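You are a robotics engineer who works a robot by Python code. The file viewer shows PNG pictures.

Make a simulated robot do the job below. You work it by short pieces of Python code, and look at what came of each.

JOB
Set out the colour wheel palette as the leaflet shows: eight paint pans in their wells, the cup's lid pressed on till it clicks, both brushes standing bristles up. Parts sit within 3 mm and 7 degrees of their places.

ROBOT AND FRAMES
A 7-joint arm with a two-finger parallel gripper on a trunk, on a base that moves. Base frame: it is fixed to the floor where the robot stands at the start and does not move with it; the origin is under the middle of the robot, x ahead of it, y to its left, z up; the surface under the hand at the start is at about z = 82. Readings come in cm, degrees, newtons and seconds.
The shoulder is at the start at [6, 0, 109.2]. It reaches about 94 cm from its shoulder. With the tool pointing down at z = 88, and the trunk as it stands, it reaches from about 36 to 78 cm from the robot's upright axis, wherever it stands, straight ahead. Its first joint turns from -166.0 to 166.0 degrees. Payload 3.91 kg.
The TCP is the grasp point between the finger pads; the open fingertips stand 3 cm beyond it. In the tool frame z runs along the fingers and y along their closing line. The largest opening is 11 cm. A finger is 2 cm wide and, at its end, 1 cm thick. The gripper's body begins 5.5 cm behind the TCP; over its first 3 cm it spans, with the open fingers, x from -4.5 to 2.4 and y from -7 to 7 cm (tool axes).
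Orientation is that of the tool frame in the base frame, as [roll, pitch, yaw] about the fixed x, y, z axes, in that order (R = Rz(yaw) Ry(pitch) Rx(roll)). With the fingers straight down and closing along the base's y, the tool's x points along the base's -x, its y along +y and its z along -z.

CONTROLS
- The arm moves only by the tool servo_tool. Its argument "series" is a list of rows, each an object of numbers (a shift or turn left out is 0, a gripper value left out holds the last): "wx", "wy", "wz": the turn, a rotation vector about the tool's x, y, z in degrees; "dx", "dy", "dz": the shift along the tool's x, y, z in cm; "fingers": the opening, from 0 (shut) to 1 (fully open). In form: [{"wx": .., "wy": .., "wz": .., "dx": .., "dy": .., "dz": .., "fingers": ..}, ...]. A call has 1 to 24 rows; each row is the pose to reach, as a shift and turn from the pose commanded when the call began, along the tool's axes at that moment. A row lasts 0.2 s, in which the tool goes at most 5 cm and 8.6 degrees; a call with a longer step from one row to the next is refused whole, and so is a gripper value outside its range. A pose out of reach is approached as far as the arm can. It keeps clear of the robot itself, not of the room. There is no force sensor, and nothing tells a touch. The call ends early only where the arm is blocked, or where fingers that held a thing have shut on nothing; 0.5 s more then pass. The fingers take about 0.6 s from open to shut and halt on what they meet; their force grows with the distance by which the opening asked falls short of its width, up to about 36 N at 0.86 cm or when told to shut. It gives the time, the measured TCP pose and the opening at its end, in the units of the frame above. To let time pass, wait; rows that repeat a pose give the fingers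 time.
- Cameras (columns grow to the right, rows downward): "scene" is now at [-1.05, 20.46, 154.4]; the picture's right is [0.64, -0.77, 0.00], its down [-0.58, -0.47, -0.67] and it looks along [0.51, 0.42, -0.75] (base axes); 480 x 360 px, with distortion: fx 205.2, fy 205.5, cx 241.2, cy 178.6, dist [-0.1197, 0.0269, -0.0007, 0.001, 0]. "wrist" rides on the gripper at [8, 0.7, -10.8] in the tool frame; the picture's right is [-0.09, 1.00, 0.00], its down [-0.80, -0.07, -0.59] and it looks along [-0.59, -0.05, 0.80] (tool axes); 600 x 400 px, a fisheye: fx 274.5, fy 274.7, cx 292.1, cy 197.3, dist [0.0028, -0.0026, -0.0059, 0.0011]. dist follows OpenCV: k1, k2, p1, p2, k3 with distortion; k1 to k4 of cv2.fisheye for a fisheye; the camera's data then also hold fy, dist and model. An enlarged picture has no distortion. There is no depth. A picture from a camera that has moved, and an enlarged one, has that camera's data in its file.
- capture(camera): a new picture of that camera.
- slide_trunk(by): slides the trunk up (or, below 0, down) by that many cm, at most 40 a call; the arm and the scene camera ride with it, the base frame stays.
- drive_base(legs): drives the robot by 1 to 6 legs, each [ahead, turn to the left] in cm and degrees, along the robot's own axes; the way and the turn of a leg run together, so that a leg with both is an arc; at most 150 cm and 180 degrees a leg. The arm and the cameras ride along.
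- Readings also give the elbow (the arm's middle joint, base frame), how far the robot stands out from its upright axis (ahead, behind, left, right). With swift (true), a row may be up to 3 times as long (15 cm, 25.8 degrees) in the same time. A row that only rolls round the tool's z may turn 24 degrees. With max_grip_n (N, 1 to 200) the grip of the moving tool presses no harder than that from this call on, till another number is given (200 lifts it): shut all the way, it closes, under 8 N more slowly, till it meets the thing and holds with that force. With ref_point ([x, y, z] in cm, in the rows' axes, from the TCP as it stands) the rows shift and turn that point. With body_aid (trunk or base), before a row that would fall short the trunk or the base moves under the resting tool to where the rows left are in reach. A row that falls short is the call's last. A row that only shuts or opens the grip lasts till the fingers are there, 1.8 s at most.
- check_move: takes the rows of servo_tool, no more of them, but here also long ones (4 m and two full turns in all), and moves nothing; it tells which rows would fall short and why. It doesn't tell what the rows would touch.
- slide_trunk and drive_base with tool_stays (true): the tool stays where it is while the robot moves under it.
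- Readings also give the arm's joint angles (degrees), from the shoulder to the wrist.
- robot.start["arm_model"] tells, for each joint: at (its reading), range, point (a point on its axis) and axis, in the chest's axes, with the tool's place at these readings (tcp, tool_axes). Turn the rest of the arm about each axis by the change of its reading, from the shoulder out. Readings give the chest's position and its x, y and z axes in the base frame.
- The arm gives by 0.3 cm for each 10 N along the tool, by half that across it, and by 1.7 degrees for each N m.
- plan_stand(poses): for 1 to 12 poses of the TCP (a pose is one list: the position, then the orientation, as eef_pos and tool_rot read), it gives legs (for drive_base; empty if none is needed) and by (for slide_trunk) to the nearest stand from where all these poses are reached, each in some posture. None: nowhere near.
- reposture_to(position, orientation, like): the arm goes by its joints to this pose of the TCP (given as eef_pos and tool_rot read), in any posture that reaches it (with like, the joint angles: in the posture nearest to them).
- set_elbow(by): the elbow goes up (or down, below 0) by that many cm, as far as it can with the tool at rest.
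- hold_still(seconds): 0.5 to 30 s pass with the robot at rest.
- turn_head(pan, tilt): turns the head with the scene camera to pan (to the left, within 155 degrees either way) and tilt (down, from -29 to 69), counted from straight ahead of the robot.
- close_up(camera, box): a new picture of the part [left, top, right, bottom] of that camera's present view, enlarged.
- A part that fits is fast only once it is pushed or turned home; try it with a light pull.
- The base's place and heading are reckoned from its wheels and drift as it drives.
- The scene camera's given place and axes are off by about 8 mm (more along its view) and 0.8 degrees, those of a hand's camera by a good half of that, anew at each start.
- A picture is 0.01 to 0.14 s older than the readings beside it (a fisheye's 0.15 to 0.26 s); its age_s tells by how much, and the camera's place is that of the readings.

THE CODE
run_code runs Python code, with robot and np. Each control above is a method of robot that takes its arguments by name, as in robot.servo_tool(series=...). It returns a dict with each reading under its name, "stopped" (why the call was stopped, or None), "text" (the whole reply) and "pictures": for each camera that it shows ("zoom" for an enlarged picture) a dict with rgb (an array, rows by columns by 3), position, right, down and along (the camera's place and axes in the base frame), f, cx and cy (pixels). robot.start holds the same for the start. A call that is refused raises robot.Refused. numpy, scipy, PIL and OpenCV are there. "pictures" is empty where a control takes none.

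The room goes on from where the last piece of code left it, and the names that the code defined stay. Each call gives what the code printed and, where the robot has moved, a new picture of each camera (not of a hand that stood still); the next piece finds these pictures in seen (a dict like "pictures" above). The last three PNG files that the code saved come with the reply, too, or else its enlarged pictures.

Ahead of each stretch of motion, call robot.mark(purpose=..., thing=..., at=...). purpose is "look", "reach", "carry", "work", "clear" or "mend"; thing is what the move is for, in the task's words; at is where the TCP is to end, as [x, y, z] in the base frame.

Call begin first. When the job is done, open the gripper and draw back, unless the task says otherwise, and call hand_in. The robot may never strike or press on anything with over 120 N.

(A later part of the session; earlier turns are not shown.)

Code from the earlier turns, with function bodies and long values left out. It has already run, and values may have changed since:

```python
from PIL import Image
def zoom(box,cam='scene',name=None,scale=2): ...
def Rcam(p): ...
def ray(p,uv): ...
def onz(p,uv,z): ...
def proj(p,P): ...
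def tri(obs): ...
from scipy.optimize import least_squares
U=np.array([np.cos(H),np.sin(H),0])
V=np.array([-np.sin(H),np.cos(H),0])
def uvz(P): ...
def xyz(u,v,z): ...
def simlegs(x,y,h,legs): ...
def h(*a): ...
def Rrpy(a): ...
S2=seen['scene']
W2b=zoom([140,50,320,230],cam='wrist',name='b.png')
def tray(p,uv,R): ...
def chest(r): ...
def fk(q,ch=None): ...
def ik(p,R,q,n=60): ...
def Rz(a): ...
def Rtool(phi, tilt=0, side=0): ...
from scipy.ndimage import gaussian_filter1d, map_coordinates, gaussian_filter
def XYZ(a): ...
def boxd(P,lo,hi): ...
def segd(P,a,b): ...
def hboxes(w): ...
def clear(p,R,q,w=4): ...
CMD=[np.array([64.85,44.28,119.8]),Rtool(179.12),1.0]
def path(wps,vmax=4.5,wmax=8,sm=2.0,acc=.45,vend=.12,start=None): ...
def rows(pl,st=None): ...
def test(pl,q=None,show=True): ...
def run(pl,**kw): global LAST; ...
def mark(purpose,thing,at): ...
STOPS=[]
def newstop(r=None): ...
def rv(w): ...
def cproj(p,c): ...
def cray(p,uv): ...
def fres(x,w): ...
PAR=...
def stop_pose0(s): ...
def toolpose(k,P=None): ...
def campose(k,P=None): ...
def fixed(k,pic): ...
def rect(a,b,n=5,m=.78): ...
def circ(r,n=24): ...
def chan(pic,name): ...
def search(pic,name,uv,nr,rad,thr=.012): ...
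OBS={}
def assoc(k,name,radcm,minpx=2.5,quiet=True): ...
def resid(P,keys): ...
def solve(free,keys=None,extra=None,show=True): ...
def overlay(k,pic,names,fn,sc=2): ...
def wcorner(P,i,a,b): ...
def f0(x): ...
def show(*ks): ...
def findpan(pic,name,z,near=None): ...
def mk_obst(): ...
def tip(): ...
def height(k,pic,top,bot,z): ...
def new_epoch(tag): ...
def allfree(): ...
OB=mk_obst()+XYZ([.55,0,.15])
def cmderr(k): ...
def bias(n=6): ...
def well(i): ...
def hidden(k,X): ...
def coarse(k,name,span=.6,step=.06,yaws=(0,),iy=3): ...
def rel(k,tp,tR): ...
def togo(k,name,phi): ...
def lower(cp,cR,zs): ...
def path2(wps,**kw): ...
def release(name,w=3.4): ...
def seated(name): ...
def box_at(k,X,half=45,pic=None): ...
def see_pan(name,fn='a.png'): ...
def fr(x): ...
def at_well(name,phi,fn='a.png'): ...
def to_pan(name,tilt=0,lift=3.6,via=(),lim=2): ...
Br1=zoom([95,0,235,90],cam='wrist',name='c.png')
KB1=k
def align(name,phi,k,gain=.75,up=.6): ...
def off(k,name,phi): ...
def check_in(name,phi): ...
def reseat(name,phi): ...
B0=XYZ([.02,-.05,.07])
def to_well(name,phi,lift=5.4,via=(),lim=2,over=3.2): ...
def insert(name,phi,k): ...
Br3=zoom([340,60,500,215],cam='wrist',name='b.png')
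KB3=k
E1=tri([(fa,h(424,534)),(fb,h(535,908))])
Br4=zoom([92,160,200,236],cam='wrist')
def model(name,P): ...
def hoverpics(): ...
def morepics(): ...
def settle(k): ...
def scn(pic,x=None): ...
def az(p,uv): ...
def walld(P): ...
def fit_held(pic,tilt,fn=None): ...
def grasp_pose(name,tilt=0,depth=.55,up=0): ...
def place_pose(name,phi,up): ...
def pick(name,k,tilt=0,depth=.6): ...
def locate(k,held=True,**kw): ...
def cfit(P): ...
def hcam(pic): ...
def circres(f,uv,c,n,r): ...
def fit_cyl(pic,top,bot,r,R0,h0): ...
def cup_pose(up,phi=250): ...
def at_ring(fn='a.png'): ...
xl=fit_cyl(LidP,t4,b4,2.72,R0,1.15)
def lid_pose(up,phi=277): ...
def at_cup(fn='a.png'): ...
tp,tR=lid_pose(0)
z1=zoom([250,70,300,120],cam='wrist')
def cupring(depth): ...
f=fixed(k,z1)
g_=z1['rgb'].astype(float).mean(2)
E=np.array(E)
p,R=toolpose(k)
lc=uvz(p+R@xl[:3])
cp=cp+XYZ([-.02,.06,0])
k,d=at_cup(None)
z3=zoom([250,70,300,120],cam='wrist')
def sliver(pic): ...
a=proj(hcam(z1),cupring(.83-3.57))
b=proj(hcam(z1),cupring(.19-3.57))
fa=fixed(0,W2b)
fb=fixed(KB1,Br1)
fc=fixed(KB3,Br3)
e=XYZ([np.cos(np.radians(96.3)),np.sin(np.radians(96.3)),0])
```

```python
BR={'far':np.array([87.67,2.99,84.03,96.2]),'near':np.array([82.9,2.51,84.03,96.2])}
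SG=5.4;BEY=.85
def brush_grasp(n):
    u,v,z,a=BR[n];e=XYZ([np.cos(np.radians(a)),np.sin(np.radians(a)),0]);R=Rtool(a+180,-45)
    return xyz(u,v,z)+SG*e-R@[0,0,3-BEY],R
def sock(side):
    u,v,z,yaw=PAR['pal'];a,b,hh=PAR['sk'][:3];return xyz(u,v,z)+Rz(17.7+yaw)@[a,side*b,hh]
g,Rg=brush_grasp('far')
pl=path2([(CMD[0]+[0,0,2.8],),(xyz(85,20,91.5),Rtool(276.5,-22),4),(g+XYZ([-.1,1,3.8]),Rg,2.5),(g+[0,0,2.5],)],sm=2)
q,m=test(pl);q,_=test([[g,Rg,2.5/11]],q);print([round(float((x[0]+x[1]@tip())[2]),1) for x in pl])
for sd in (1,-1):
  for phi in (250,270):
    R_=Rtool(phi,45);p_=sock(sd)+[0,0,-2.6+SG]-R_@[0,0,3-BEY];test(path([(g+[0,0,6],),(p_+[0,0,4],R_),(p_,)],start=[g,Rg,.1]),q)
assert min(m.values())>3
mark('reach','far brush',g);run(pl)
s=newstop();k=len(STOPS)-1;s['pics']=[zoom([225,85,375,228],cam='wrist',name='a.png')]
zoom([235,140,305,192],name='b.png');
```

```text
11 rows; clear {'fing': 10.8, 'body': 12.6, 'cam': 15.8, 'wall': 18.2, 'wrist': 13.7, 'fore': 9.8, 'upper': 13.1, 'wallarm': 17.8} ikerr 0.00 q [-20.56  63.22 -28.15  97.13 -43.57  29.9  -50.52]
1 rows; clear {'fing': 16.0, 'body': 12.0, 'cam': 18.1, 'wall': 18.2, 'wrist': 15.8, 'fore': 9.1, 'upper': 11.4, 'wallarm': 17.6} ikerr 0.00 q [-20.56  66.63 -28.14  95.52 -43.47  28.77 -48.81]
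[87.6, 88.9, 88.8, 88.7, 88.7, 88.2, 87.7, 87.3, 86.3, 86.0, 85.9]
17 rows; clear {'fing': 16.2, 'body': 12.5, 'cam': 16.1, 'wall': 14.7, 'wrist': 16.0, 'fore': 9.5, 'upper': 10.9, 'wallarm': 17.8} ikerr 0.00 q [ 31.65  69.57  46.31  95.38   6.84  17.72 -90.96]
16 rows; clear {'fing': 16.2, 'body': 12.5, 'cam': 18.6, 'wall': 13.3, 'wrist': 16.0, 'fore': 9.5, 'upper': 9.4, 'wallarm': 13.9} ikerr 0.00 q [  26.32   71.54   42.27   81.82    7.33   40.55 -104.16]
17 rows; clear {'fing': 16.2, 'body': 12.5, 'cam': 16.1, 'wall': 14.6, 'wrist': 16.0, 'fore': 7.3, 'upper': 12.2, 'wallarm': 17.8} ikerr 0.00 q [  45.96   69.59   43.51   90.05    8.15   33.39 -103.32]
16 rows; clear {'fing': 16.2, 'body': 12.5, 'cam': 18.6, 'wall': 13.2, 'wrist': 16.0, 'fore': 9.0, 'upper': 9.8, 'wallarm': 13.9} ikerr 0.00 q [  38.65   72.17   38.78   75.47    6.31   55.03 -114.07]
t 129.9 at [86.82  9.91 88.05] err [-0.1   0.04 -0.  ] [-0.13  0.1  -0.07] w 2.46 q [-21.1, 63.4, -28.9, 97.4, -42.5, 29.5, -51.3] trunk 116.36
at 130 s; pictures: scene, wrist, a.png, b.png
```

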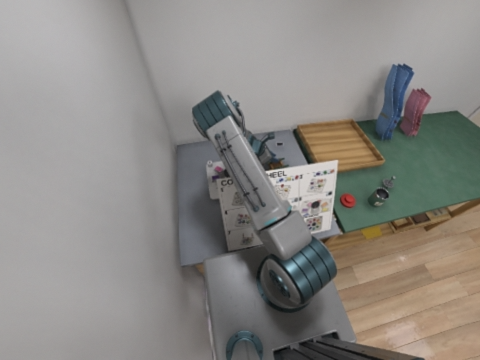

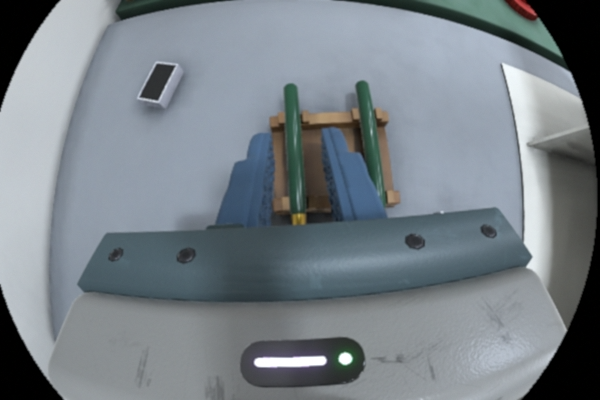

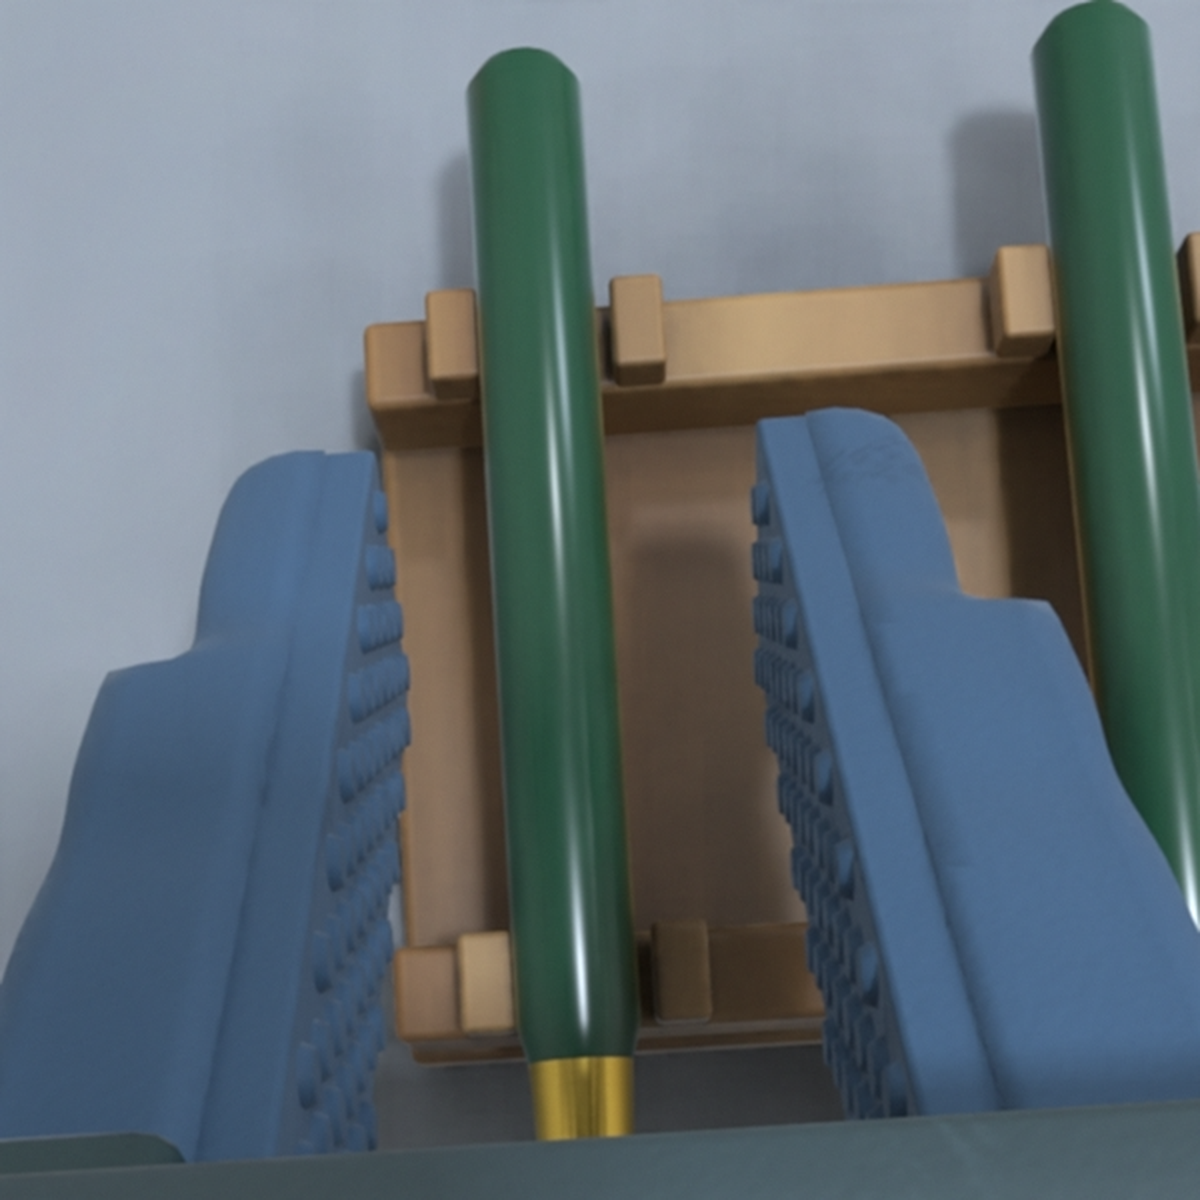

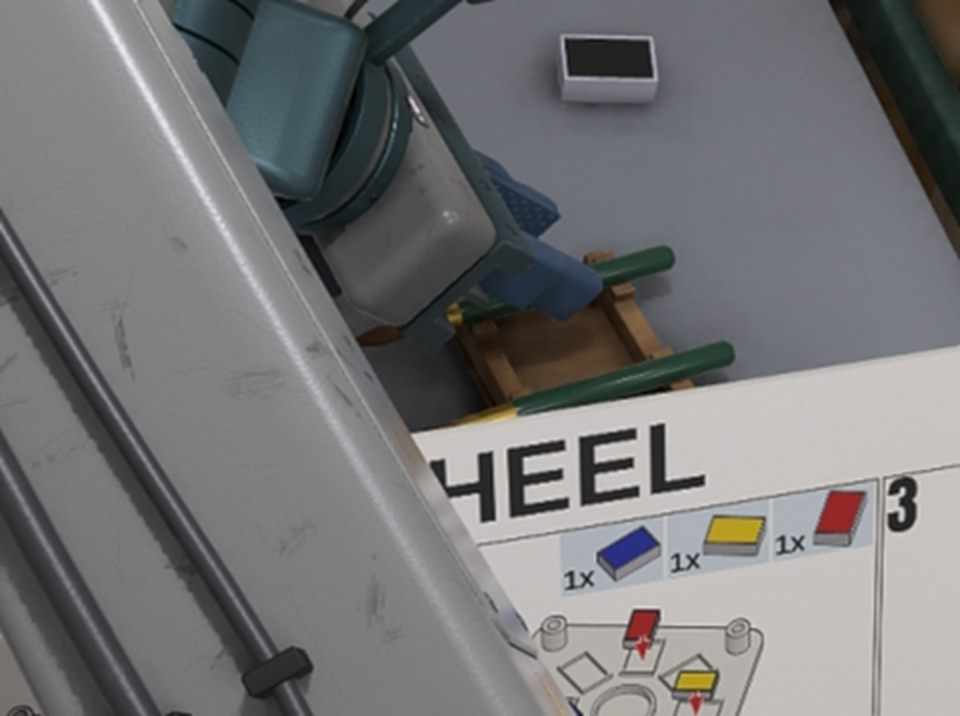

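```python
f=fixed(k,s['pics'][0]);KH1=k
for n,o in {'rail1 corner a':[(f,h(366,326)),(fb,h(1118,568))],'rail1 corner b':[(f,h(369,408)),(fb,h(1095,452))],'lug':[(f,h(1001,248)),(fc,h(299,889))],'lug2':[(f,h(711,1018)),(fc,h(768,995))],'end':[(f,h(523,87)),(fb,h(1004,820))]}.items():
    X,r_=tri(o);print(n,uvz(X),r_)
def brush_on_rest(f,L,R_,end,fer,z=84.03):
    Lp=uvz(onz(f,np.array(L)/2-.25,z));Rp=uvz(onz(f,np.array(R_)/2-.25,z))
    a=np.polyfit(Lp[:,1],Lp[:,0],1);b=np.polyfit(Rp[:,1],Rp[:,0],1);m=(a+b)/2
    E=uvz(onz(f,h(*end),z+.33));F=uvz(onz(f,h(*fer),z+.42))
    print('dia',abs(np.polyval(a-b,4)),abs(np.polyval(a-b,10)),'handle',np.linalg.norm(F-E))
    return np.array([np.polyval(m,E[1]),E[1],z,90-np.degrees(np.arctan(m[0]))])
BR['far']=brush_on_rest(f,[(467,92),(481,420),(500,720),(518,1020)],[(580,82),(600,400),(620,720),(637,1010)],(525,47),(580,1057));print(BR['far'])
E_=xyz(*BR['far'][:3]);print('rail2 lug s',(onz(f,h(485,932),84.02)-E_)@e,'rail1 lug s',(onz(f,h(455,379),84.02)-E_)@e)
```

```text
rail1 corner a [88.95  4.97 83.55] [0.03 0.03]
rail1 corner b [88.9   5.73 83.56] [0.05 0.05]
lug [83.6   4.48 84.17] [0.05 0.05]
lug2 [85.72 10.93 84.1 ] [0.09 0.09]
end [87.66  3.14 84.19] [0.05 0.05]
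dia 0.9790314857825955 0.9643892773117438 handle 8.432931275991717
[87.66  2.85 84.03 95.75]
rail2 lug s 7.3528766277473965 rail1 lug s 2.701231194477189
at 130 s; pictures: none, as the robot has not moved
```

```python
BR['far'][2]=84.07;SG=5.35
g,Rg=brush_grasp('far');g=g-.6*cmderr(k)[0]
mark('reach','far brush',g);run(path([(g,Rg)],vmax=2.2)+[[g,Rg,0.]],max_grip_n=20)
s=newstop();k=len(STOPS)-1;BP=zoom([215,68,380,230],cam='wrist',name='a.png');s['pics']=[BP];KG1=k
BPe=zoom([262,58,322,118],cam='wrist',name='b.png',scale=1)
```

```text
t 131.9 at [87.04  9.75 85.58] err [-0.04  0.08 -0.02] [-0.06  0.1  -0.03] w 0.88 q [-20.5, 66.9, -28.4, 94.9, -42.0, 29.3, -50.0] trunk 116.36
at 132 s; pictures: scene, wrist, a.png, b.png
```

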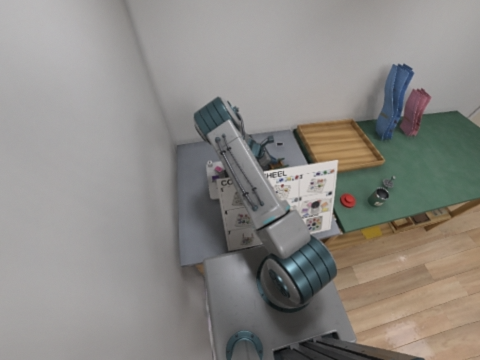

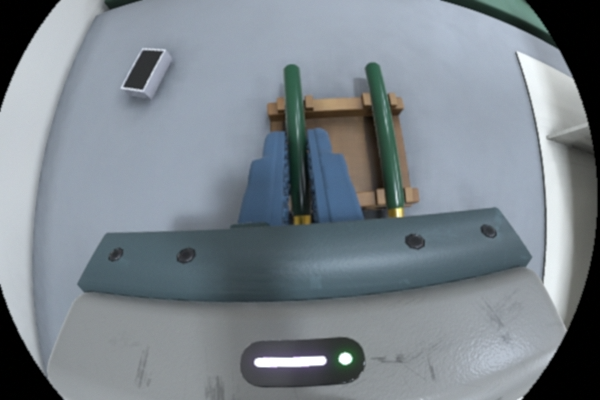

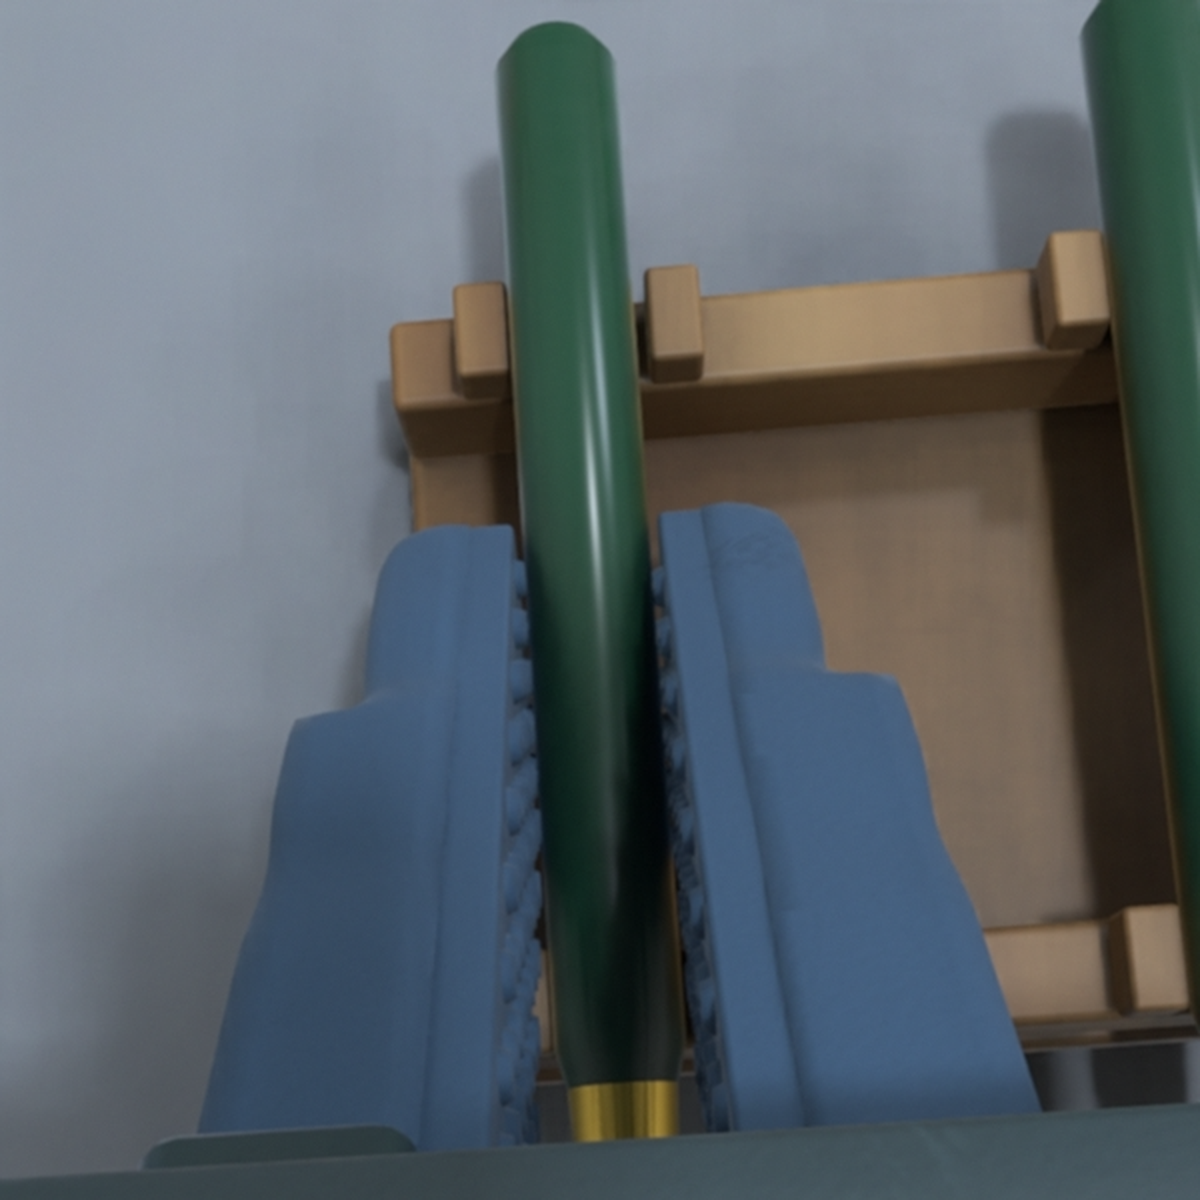

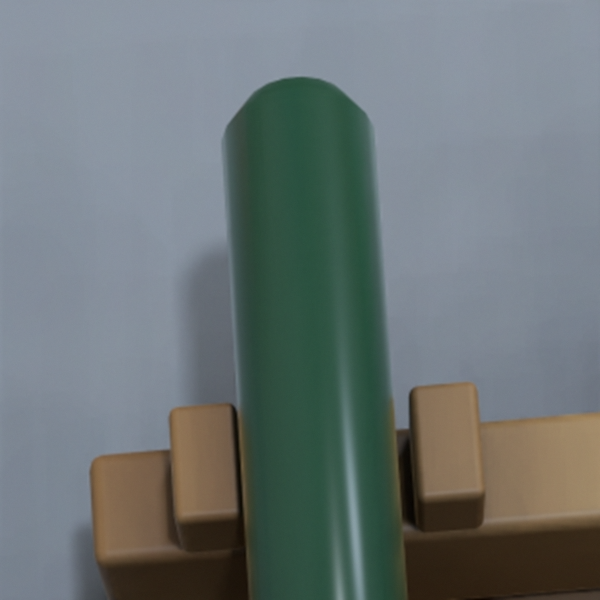

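```python
def green_edges(pic,rows_):
    im=gaussian_filter(pic['rgb'].astype(float),(1,0.5,0));G=(im[...,1]-im[...,0])/(im[...,1]+10);out=[]
    for y in rows_:
        m=np.where(G[y]>.3)[0];m=m[(m>180)&(m<440)]
        row=im[y,:,0];d=np.gradient(row);a=m.min();b=m.max()
        def sub(i0,sg):
            w=sg*d[i0-7:i0+8];j=w.argmax();ww=np.clip(w[max(0,j-2):j+3],0,None)**2;return i0-7+(np.arange(max(0,j-2),max(0,j-2)+len(ww))*ww).sum()/ww.sum()
        out.append((sub(a-2,-1),sub(b+2,1),y))
    return np.array(out)
def end_px(pic):
    im=gaussian_filter(pic['rgb'].astype(float),(.5,1.5,0));G=(im[...,1]-im[...,0])/(im[...,1]+10);m=G[:,200:420]>.2
    y=np.argmax(m.sum(1)>10);x=200+np.where(m[y+8])[0].mean();return np.array([x,y-.5])
def brush_in_hand(k,pic,z):
    f=fixed(k,pic);p,R=toolpose(k);ed=green_edges(pic,range(160,330,20));mid=onz(f,np.c_[ed[:,:2].mean(1),ed[:,2]],z)
    dia=np.linalg.norm(onz(f,ed[:,[0,2]],z)-onz(f,ed[:,[1,2]],z),axis=1)
    E=(onz(f,end_px(pic),z+.3)-[0,0,.3]-p)@R;E[1]=((mid-p)@R)[:3,1].mean();print('end in hand',E,'dia',dia.mean(),'end px',end_px(pic),'y along',((mid-p)@R)[[0,-1],1]);return E
EH=brush_in_hand(k,BPe,84.03)
def brush_pose(side,up,phi=268):
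    R=Rtool(phi,45);return sock(side)+[0,0,up]-R@EH,R
hp,hR=brush_pose(1,.55);hp=hp-.5*B0
pl=path([(CMD[0]+[0,0,4.5],),(xyz(89,20,95.5),Rtool(272,-5)),(hp+XYZ([0,-1.5,3]),hR),(hp+[0,0,1.9],),(hp+[0,0,1.1],)],sm=2.2,vend=.22)+lower(hp,hR,(.5,.15,0));q,m=test(pl)
print([uvz(x[0]+x[1]@EH).round(1).tolist() for x in pl])
assert min(m.values())>3
mark('carry','far brush',brush_pose(1,-2.55)[0]);run(pl)
def at_sock(side,fn='a.png'):
    s,k=hoverpics();s['occ']=[([-1,-.55,2],[2.2,.55,4.6]),([1.2,-.55,3.2],[3.3,.55,5.5]),([2.4,-.55,4.5],[4.2,.55,6.3])]
    s['e']=zoom([262,58,322,118],cam='wrist');s['z']=zoom([252,25,332,105],cam='wrist');s['pics'].append(s['z'])
    locate(k,held=False,fn=fn);settle(k);d=brush_pose(side,0)[0]+brush_pose(side,0)[1]@EH-toolpose(k)[0]-toolpose(k)[1]@EH;print('to mouth',uvz(d),'true-cmd',uvz(cmderr(k)[0]),'end px',end_px(s['e']))
    Image.fromarray(np.hstack([s['z']['rgb'],s['e']['rgb']])).save('b.png')
    q=proj(scn(S2),sock(side));s['sc']=zoom([int(q[0])-16,int(q[1])-15,int(q[0])+16,int(q[1])+9],name='c.png');return k,d
k,d=at_sock(1)
```

```text
end in hand [3.78 0.07 5.97] dia 0.8609338639585495 end px [299.5  77.5] y along [0.08 0.02]
19 rows; clear {'fing': 16.4, 'body': 12.7, 'cam': 19.0, 'wall': 13.6, 'wrist': 16.4, 'fore': 9.6, 'upper': 11.9, 'wallarm': 14.4} ikerr 0.01 q [  25.91   66.53   40.57   84.55   12.78   40.13 -104.65]
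[[87.7, 2.8, 85.4], [87.7, 3.0, 88.1], [88.0, 5.0, 88.7], [88.2, 7.3, 88.8], [88.5, 9.7, 89.1], [88.7, 12.1, 89.4], [89.0, 14.7, 89.7], [89.3, 17.7, 89.6], [89.8, 20.9, 89.3], [90.2, 24.3, 89.0], [90.7, 27.6, 88.9], [91.1, 30.9, 88.9], [91.6, 34.3, 89.0], [92.0, 37.5, 89.1], [92.1, 39.2, 88.1], [92.1, 39.5, 87.4], [92.1, 39.5, 86.8], [92.1, 39.5, 86.4], [92.1, 39.5, 86.3]]
t 136.0 at [92.08 38.02 93.04] err [-0.04  0.04 -0.12] [0.17 0.   0.07] w 0.87 q [26.0, 66.5, 40.7, 84.8, 12.8, 39.8, -104.6] trunk 116.28
res {(56, 'pal'): (43, 0.14)}
palette seen [83.48 31.33 83.6  -1.49] change [ 0.02 -0.06 -0.    0.29] score 5.0
to mouth [ 0.04 -0.17 -0.44] true-cmd [-0.04  0.14 -0.06] end px [293.   82.5]
at 136 s; pictures: scene, wrist, a.png, b.png, c.png
```

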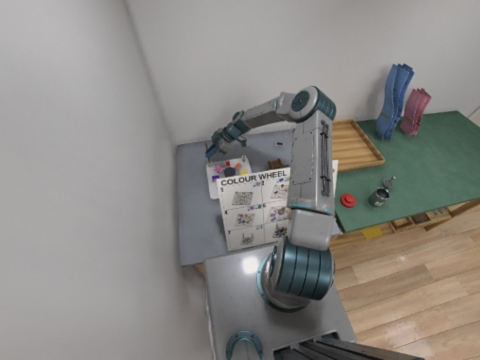

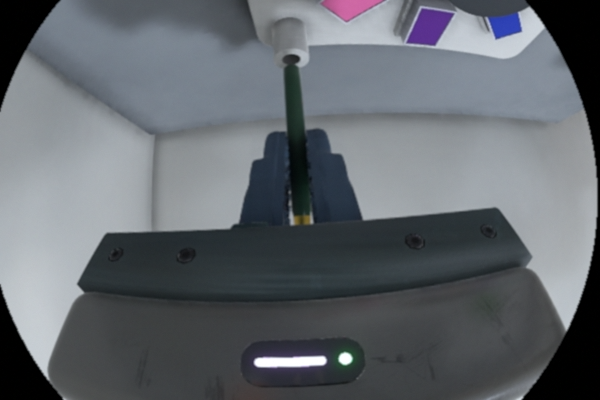

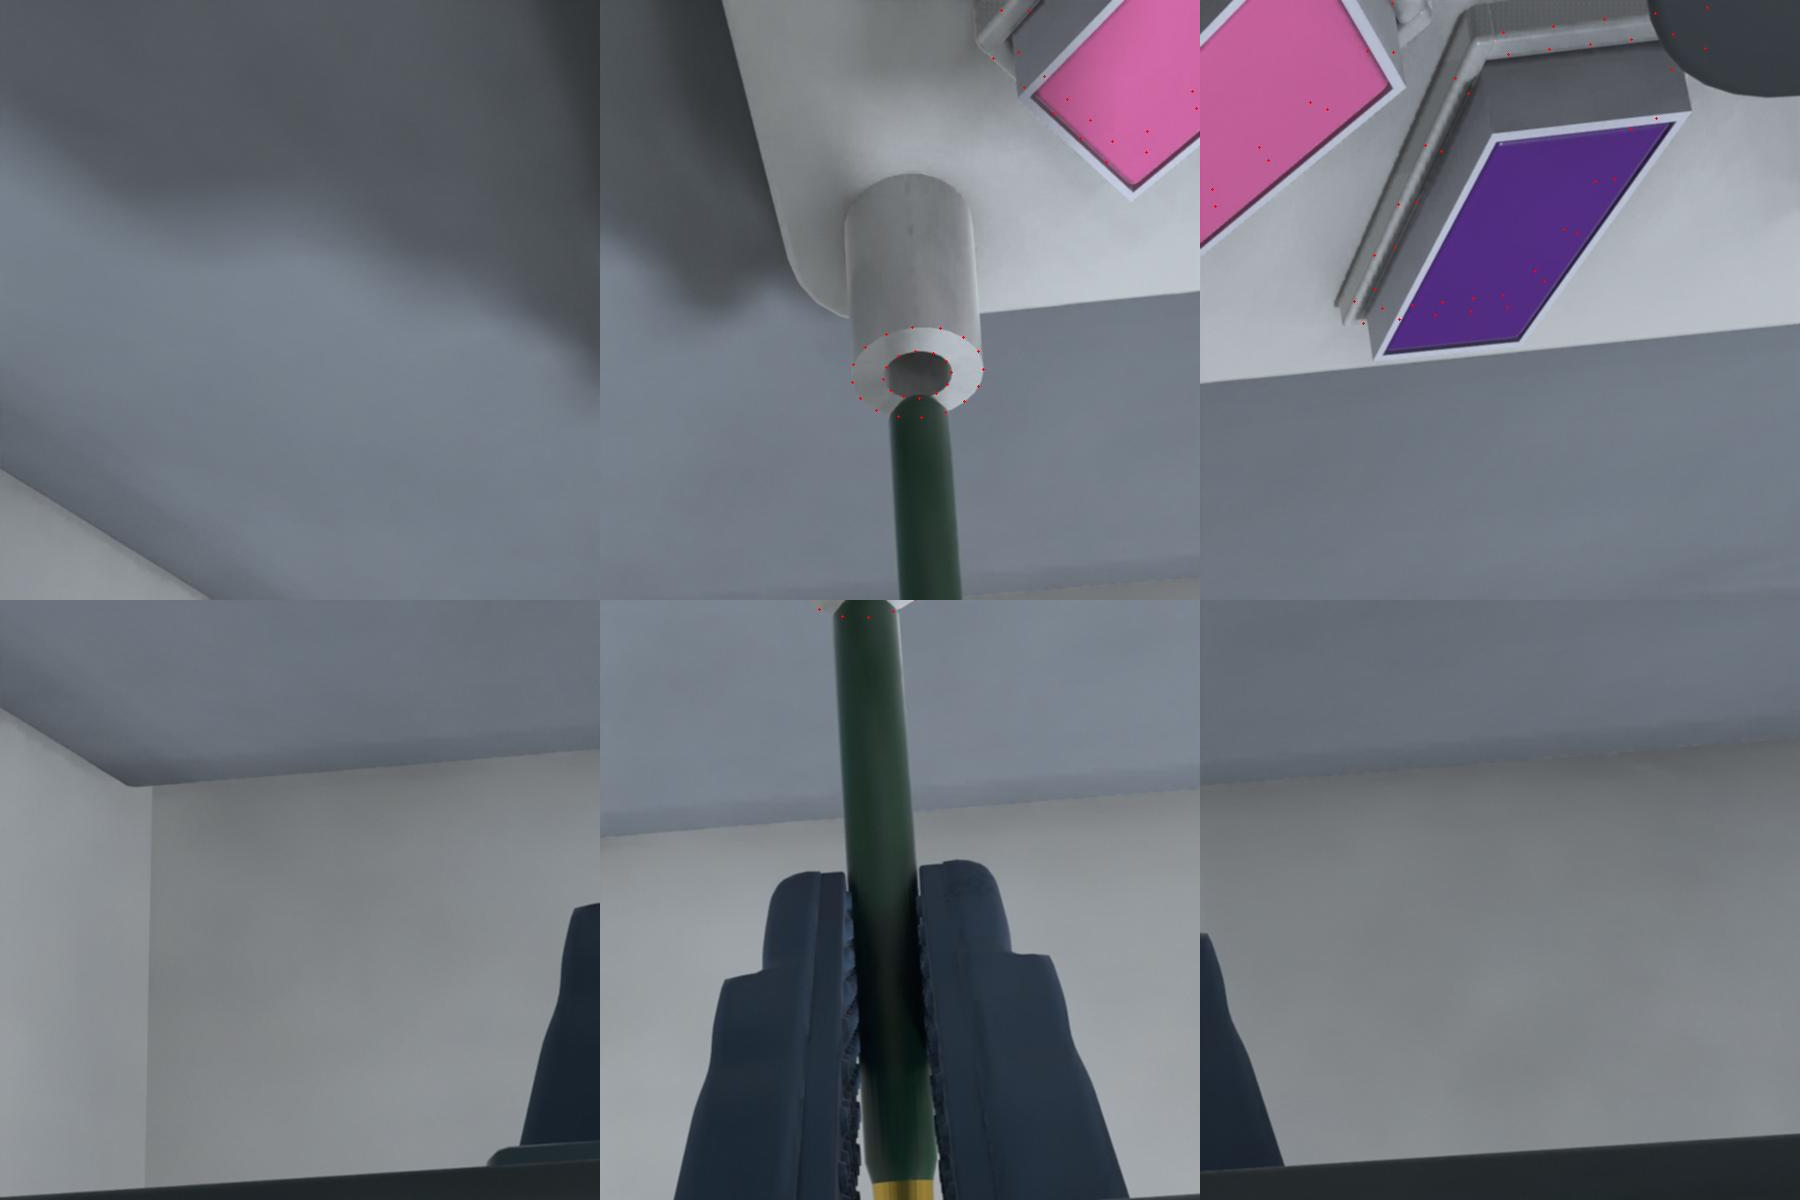

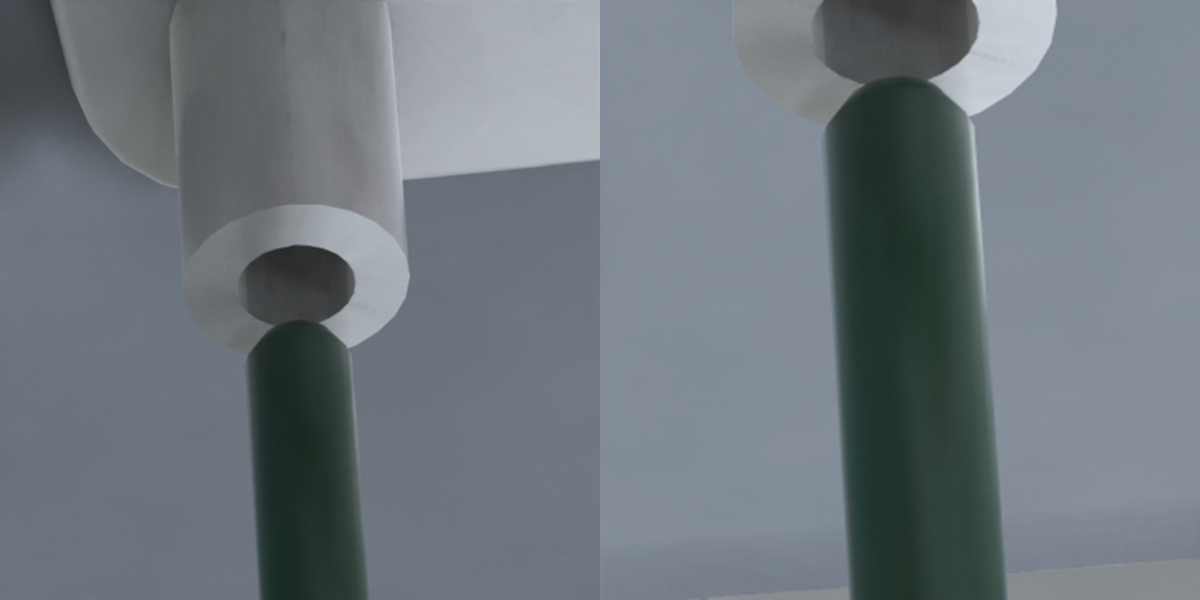

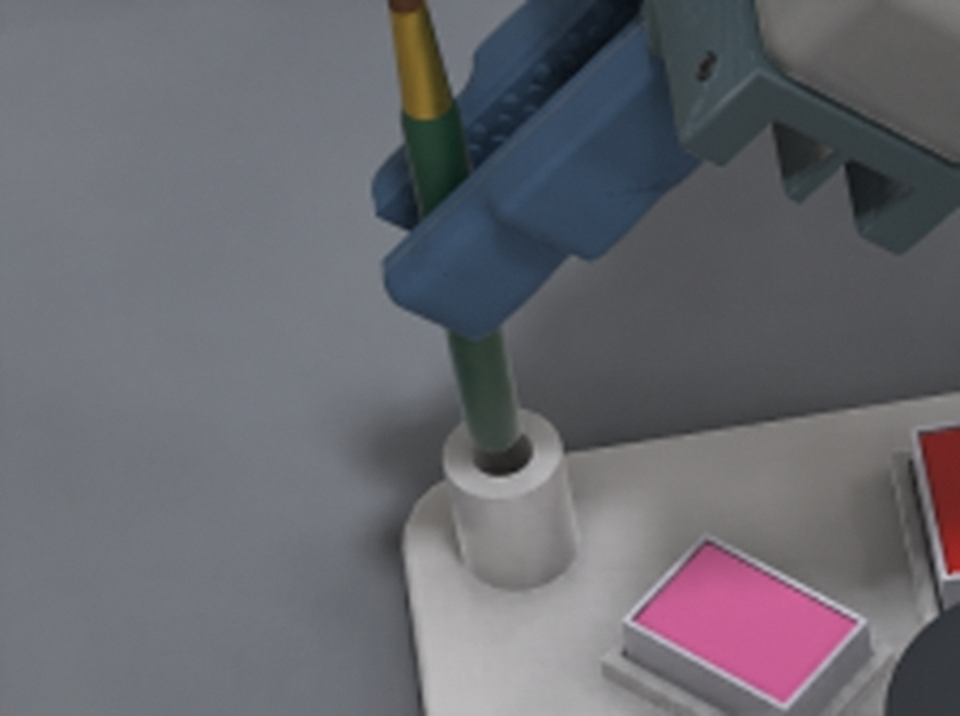

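```python
def onplane(f,uv,P0,n): d=ray(f,uv);o=np.array(f['position']);return o+d*(((P0-o)@n)/(d@n))[:,None]
def two_view(k,side,sc_c,sc_ax,w_c,w_ax):
    S_=sock(side);f=scn(STOPS[k]['sc']);c=onz(f,h(*sc_c),S_[2]);P=uvz(onplane(f,np.array(sc_ax)/2-.25,c,U)-c);print('scene: socket',uvz(c-S_),'axis dv,dz',P[:,1:].round(2).tolist())
    f=fixed(k,STOPS[k]['z']);c=onz(f,w_c,S_[2]);Q=uvz(onplane(f,np.array(w_ax,float),c,V)-c);print('wrist: socket',uvz(c-S_),'axis du,dz',Q[:,[0,2]].round(2).tolist())
two_view(k,1,(504,453),[(490.5,420),(476.5,345),(432,130)],(296.5,285),[(302.5,400),(313.5,590)])
```

```text
scene: socket [ 0.02 -0.15  0.  ] axis dv,dz [[0.12, 0.93], [0.11, 2.9], [0.15, 8.24]]
wrist: socket [-0.01 -0.03  0.  ] axis du,dz [[0.02, 1.15], [0.04, 2.99]]
at 136 s; pictures: none, as the robot has not moved
```

```python
EH[1]=.02
cp=CMD[0]+XYZ([-.01,-.10,0]);cp[2]=brush_pose(1,0)[0][2]-.04
run(lower(cp,CMD[1],(.35,.12,-.15,-.4,-.5)));k,d=at_sock(1,None)
```

```text
t 137.2 at [92.08 37.79 92.  ] err [-0.03 -0.09 -0.13] [ 0.27 -0.3   0.07] w 0.87 q [26.2, 67.7, 40.7, 84.5, 12.6, 39.4, -105.3] trunk 116.28
res {(57, 'pal'): (26, 0.33)}
palette seen [83.49 31.33 83.48 -1.57] change [ 0.04 -0.05 -0.14  0.21] score 2.2
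to mouth [0.03 0.03 0.42] true-cmd [-0.08  0.01  0.11] end px [312.5 121.5]
at 137 s; pictures: scene, wrist, b.png, c.png
```

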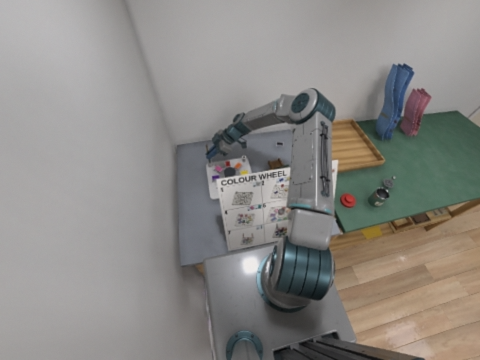

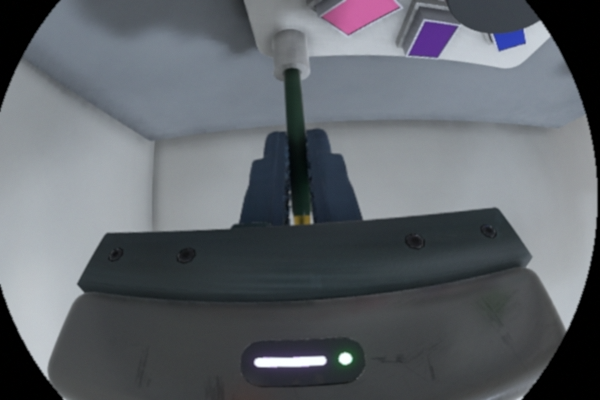

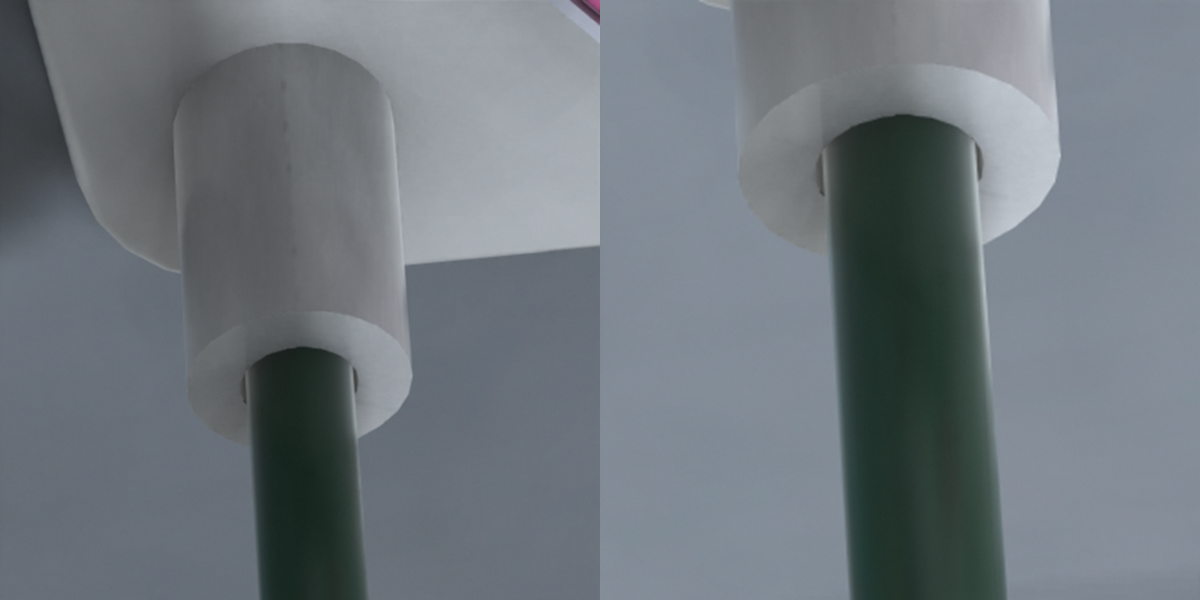

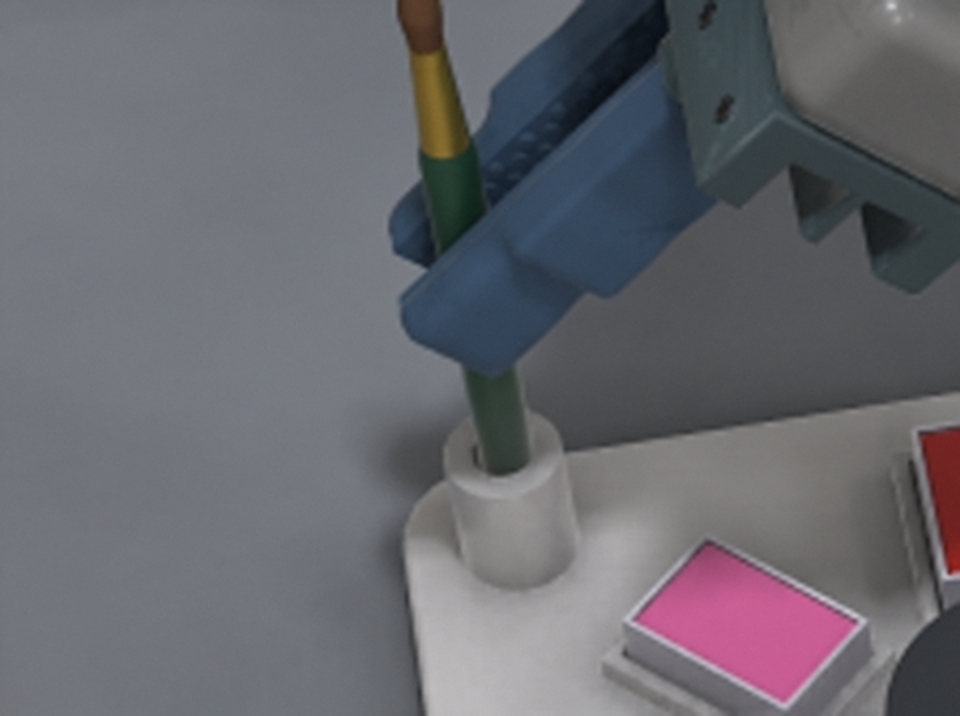

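```python
cp=cp+XYZ([0,.02,0])
run(lower(cp,CMD[1],(-1.0,-1.65,-2.2,-2.5,-2.62)));k,d=at_sock(1,None)
Image.fromarray(np.hstack([BP['rgb'],zoom([215,68,380,230],cam='wrist')['rgb']])).save('b.png')
```

```text
t 138.4 at [91.97 37.95 90.01] err [-0.13  0.05  0.  ] [ 0.24 -0.3   0.14] w 0.87 q [25.9, 70.1, 40.3, 83.5, 12.1, 38.4, -106.3] trunk 116.28
res {(58, 'pal'): (24, 0.32)}
palette seen [83.46 31.42 83.51 -1.53] change [-0.    0.05 -0.1   0.24] score 1.8
to mouth [ 0.1  -0.04  2.53] true-cmd [-0.16  0.06  0.11] end px [340.34 422.5 ]
at 138 s; pictures: scene, wrist, c.png, b.png
```

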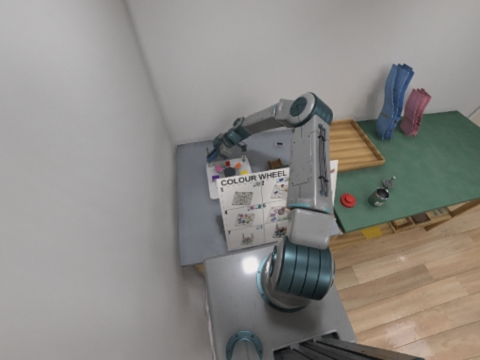

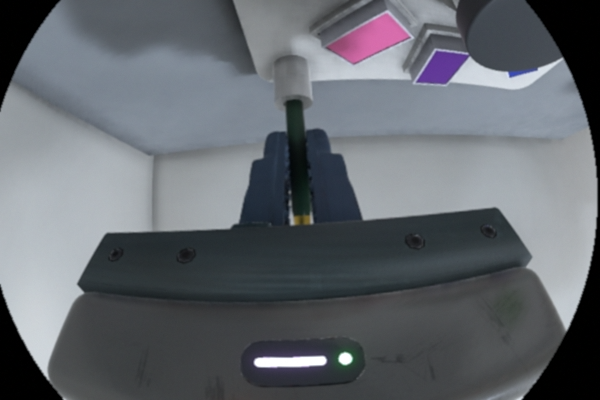

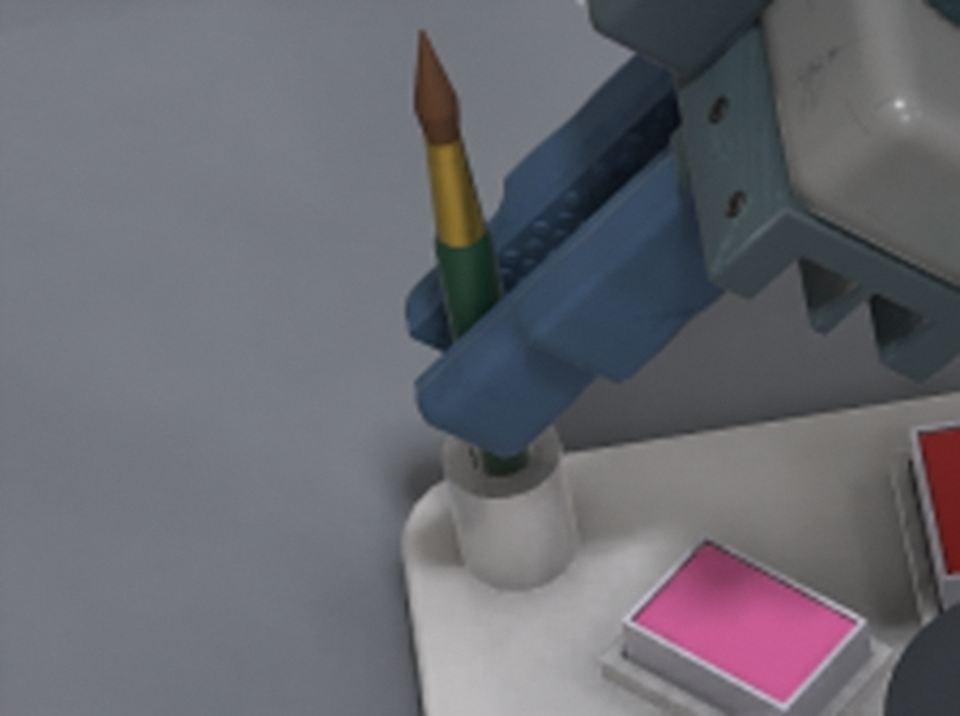

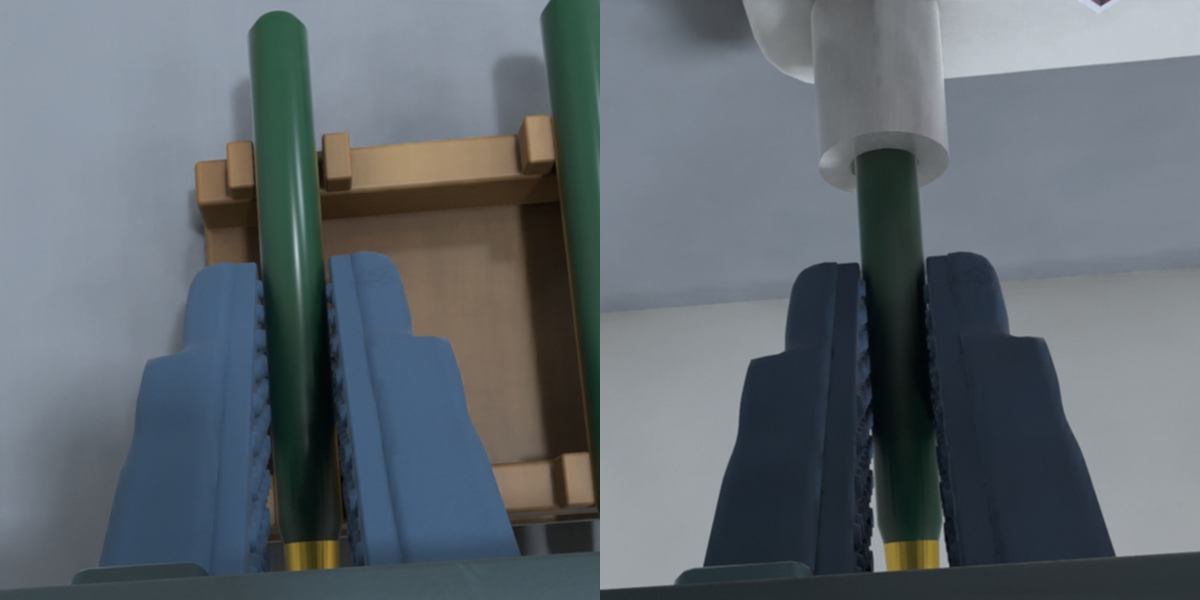

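```python
release('far brush',2.5)
A_=zoom([215,68,380,230],cam='wrist')
g,Rg=brush_grasp('near')
pl=path2([(CMD[0]-4.5*CMD[1][:,2],),(xyz(87,20,93.5),Rtool(272,0)),(g+XYZ([.2,1,3.8]),Rg),(g+[0,0,2.5],)],sm=2)
OB0=OB.copy();OB=np.vstack([OB0,sock(1)+np.c_[np.zeros((25,2)),np.linspace(0,10.7,25)]])
q,_=test(pl[:2],show=False);q,m=test(pl[2:],q);test([[g,Rg,2.5/11]],q)
assert min(m.values())>2.5
mark('clear','far brush',pl[1][0]);mark('reach','near brush',g);run(pl)
s=newstop();k=len(STOPS)-1;s['pics']=[zoom([225,85,375,228],cam='wrist',name='a.png')]
Image.fromarray(A_['rgb']).save('b.png')
```

```text
t 138.9 at [92.05 37.72 90.15] err [-0.06 -0.18  0.14] [ 0.24 -0.3   0.14] w 2.46 q [25.8, 70.2, 40.2, 83.2, 12.0, 38.6, -106.3] trunk 116.28
15 rows; clear {'fing': 4.6, 'body': 8.0, 'cam': 14.2, 'wall': 14.3, 'wrist': 10.2, 'fore': 6.7, 'upper': 13.5, 'wallarm': 14.2} ikerr 0.00 q [-27.74  63.65 -36.26 107.24 -39.44  20.67 -50.1 ]
1 rows; clear {'fing': 11.3, 'body': 7.6, 'cam': 14.5, 'wall': 22.9, 'wrist': 11.9, 'fore': 6.1, 'upper': 11.6, 'wallarm': 13.8} ikerr 0.00 q [-27.68  67.32 -35.99 105.63 -38.97  19.36 -48.36]
t 142.7 at [82.06  9.4  88.18] err [-0.09  0.06  0.13] [-0.06  0.   -0.14] w 2.46 q [-27.9, 63.6, -36.6, 107.3, -38.6, 20.5, -51.2] trunk 116.33
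at 143 s; pictures: scene, wrist, a.png, b.png
```

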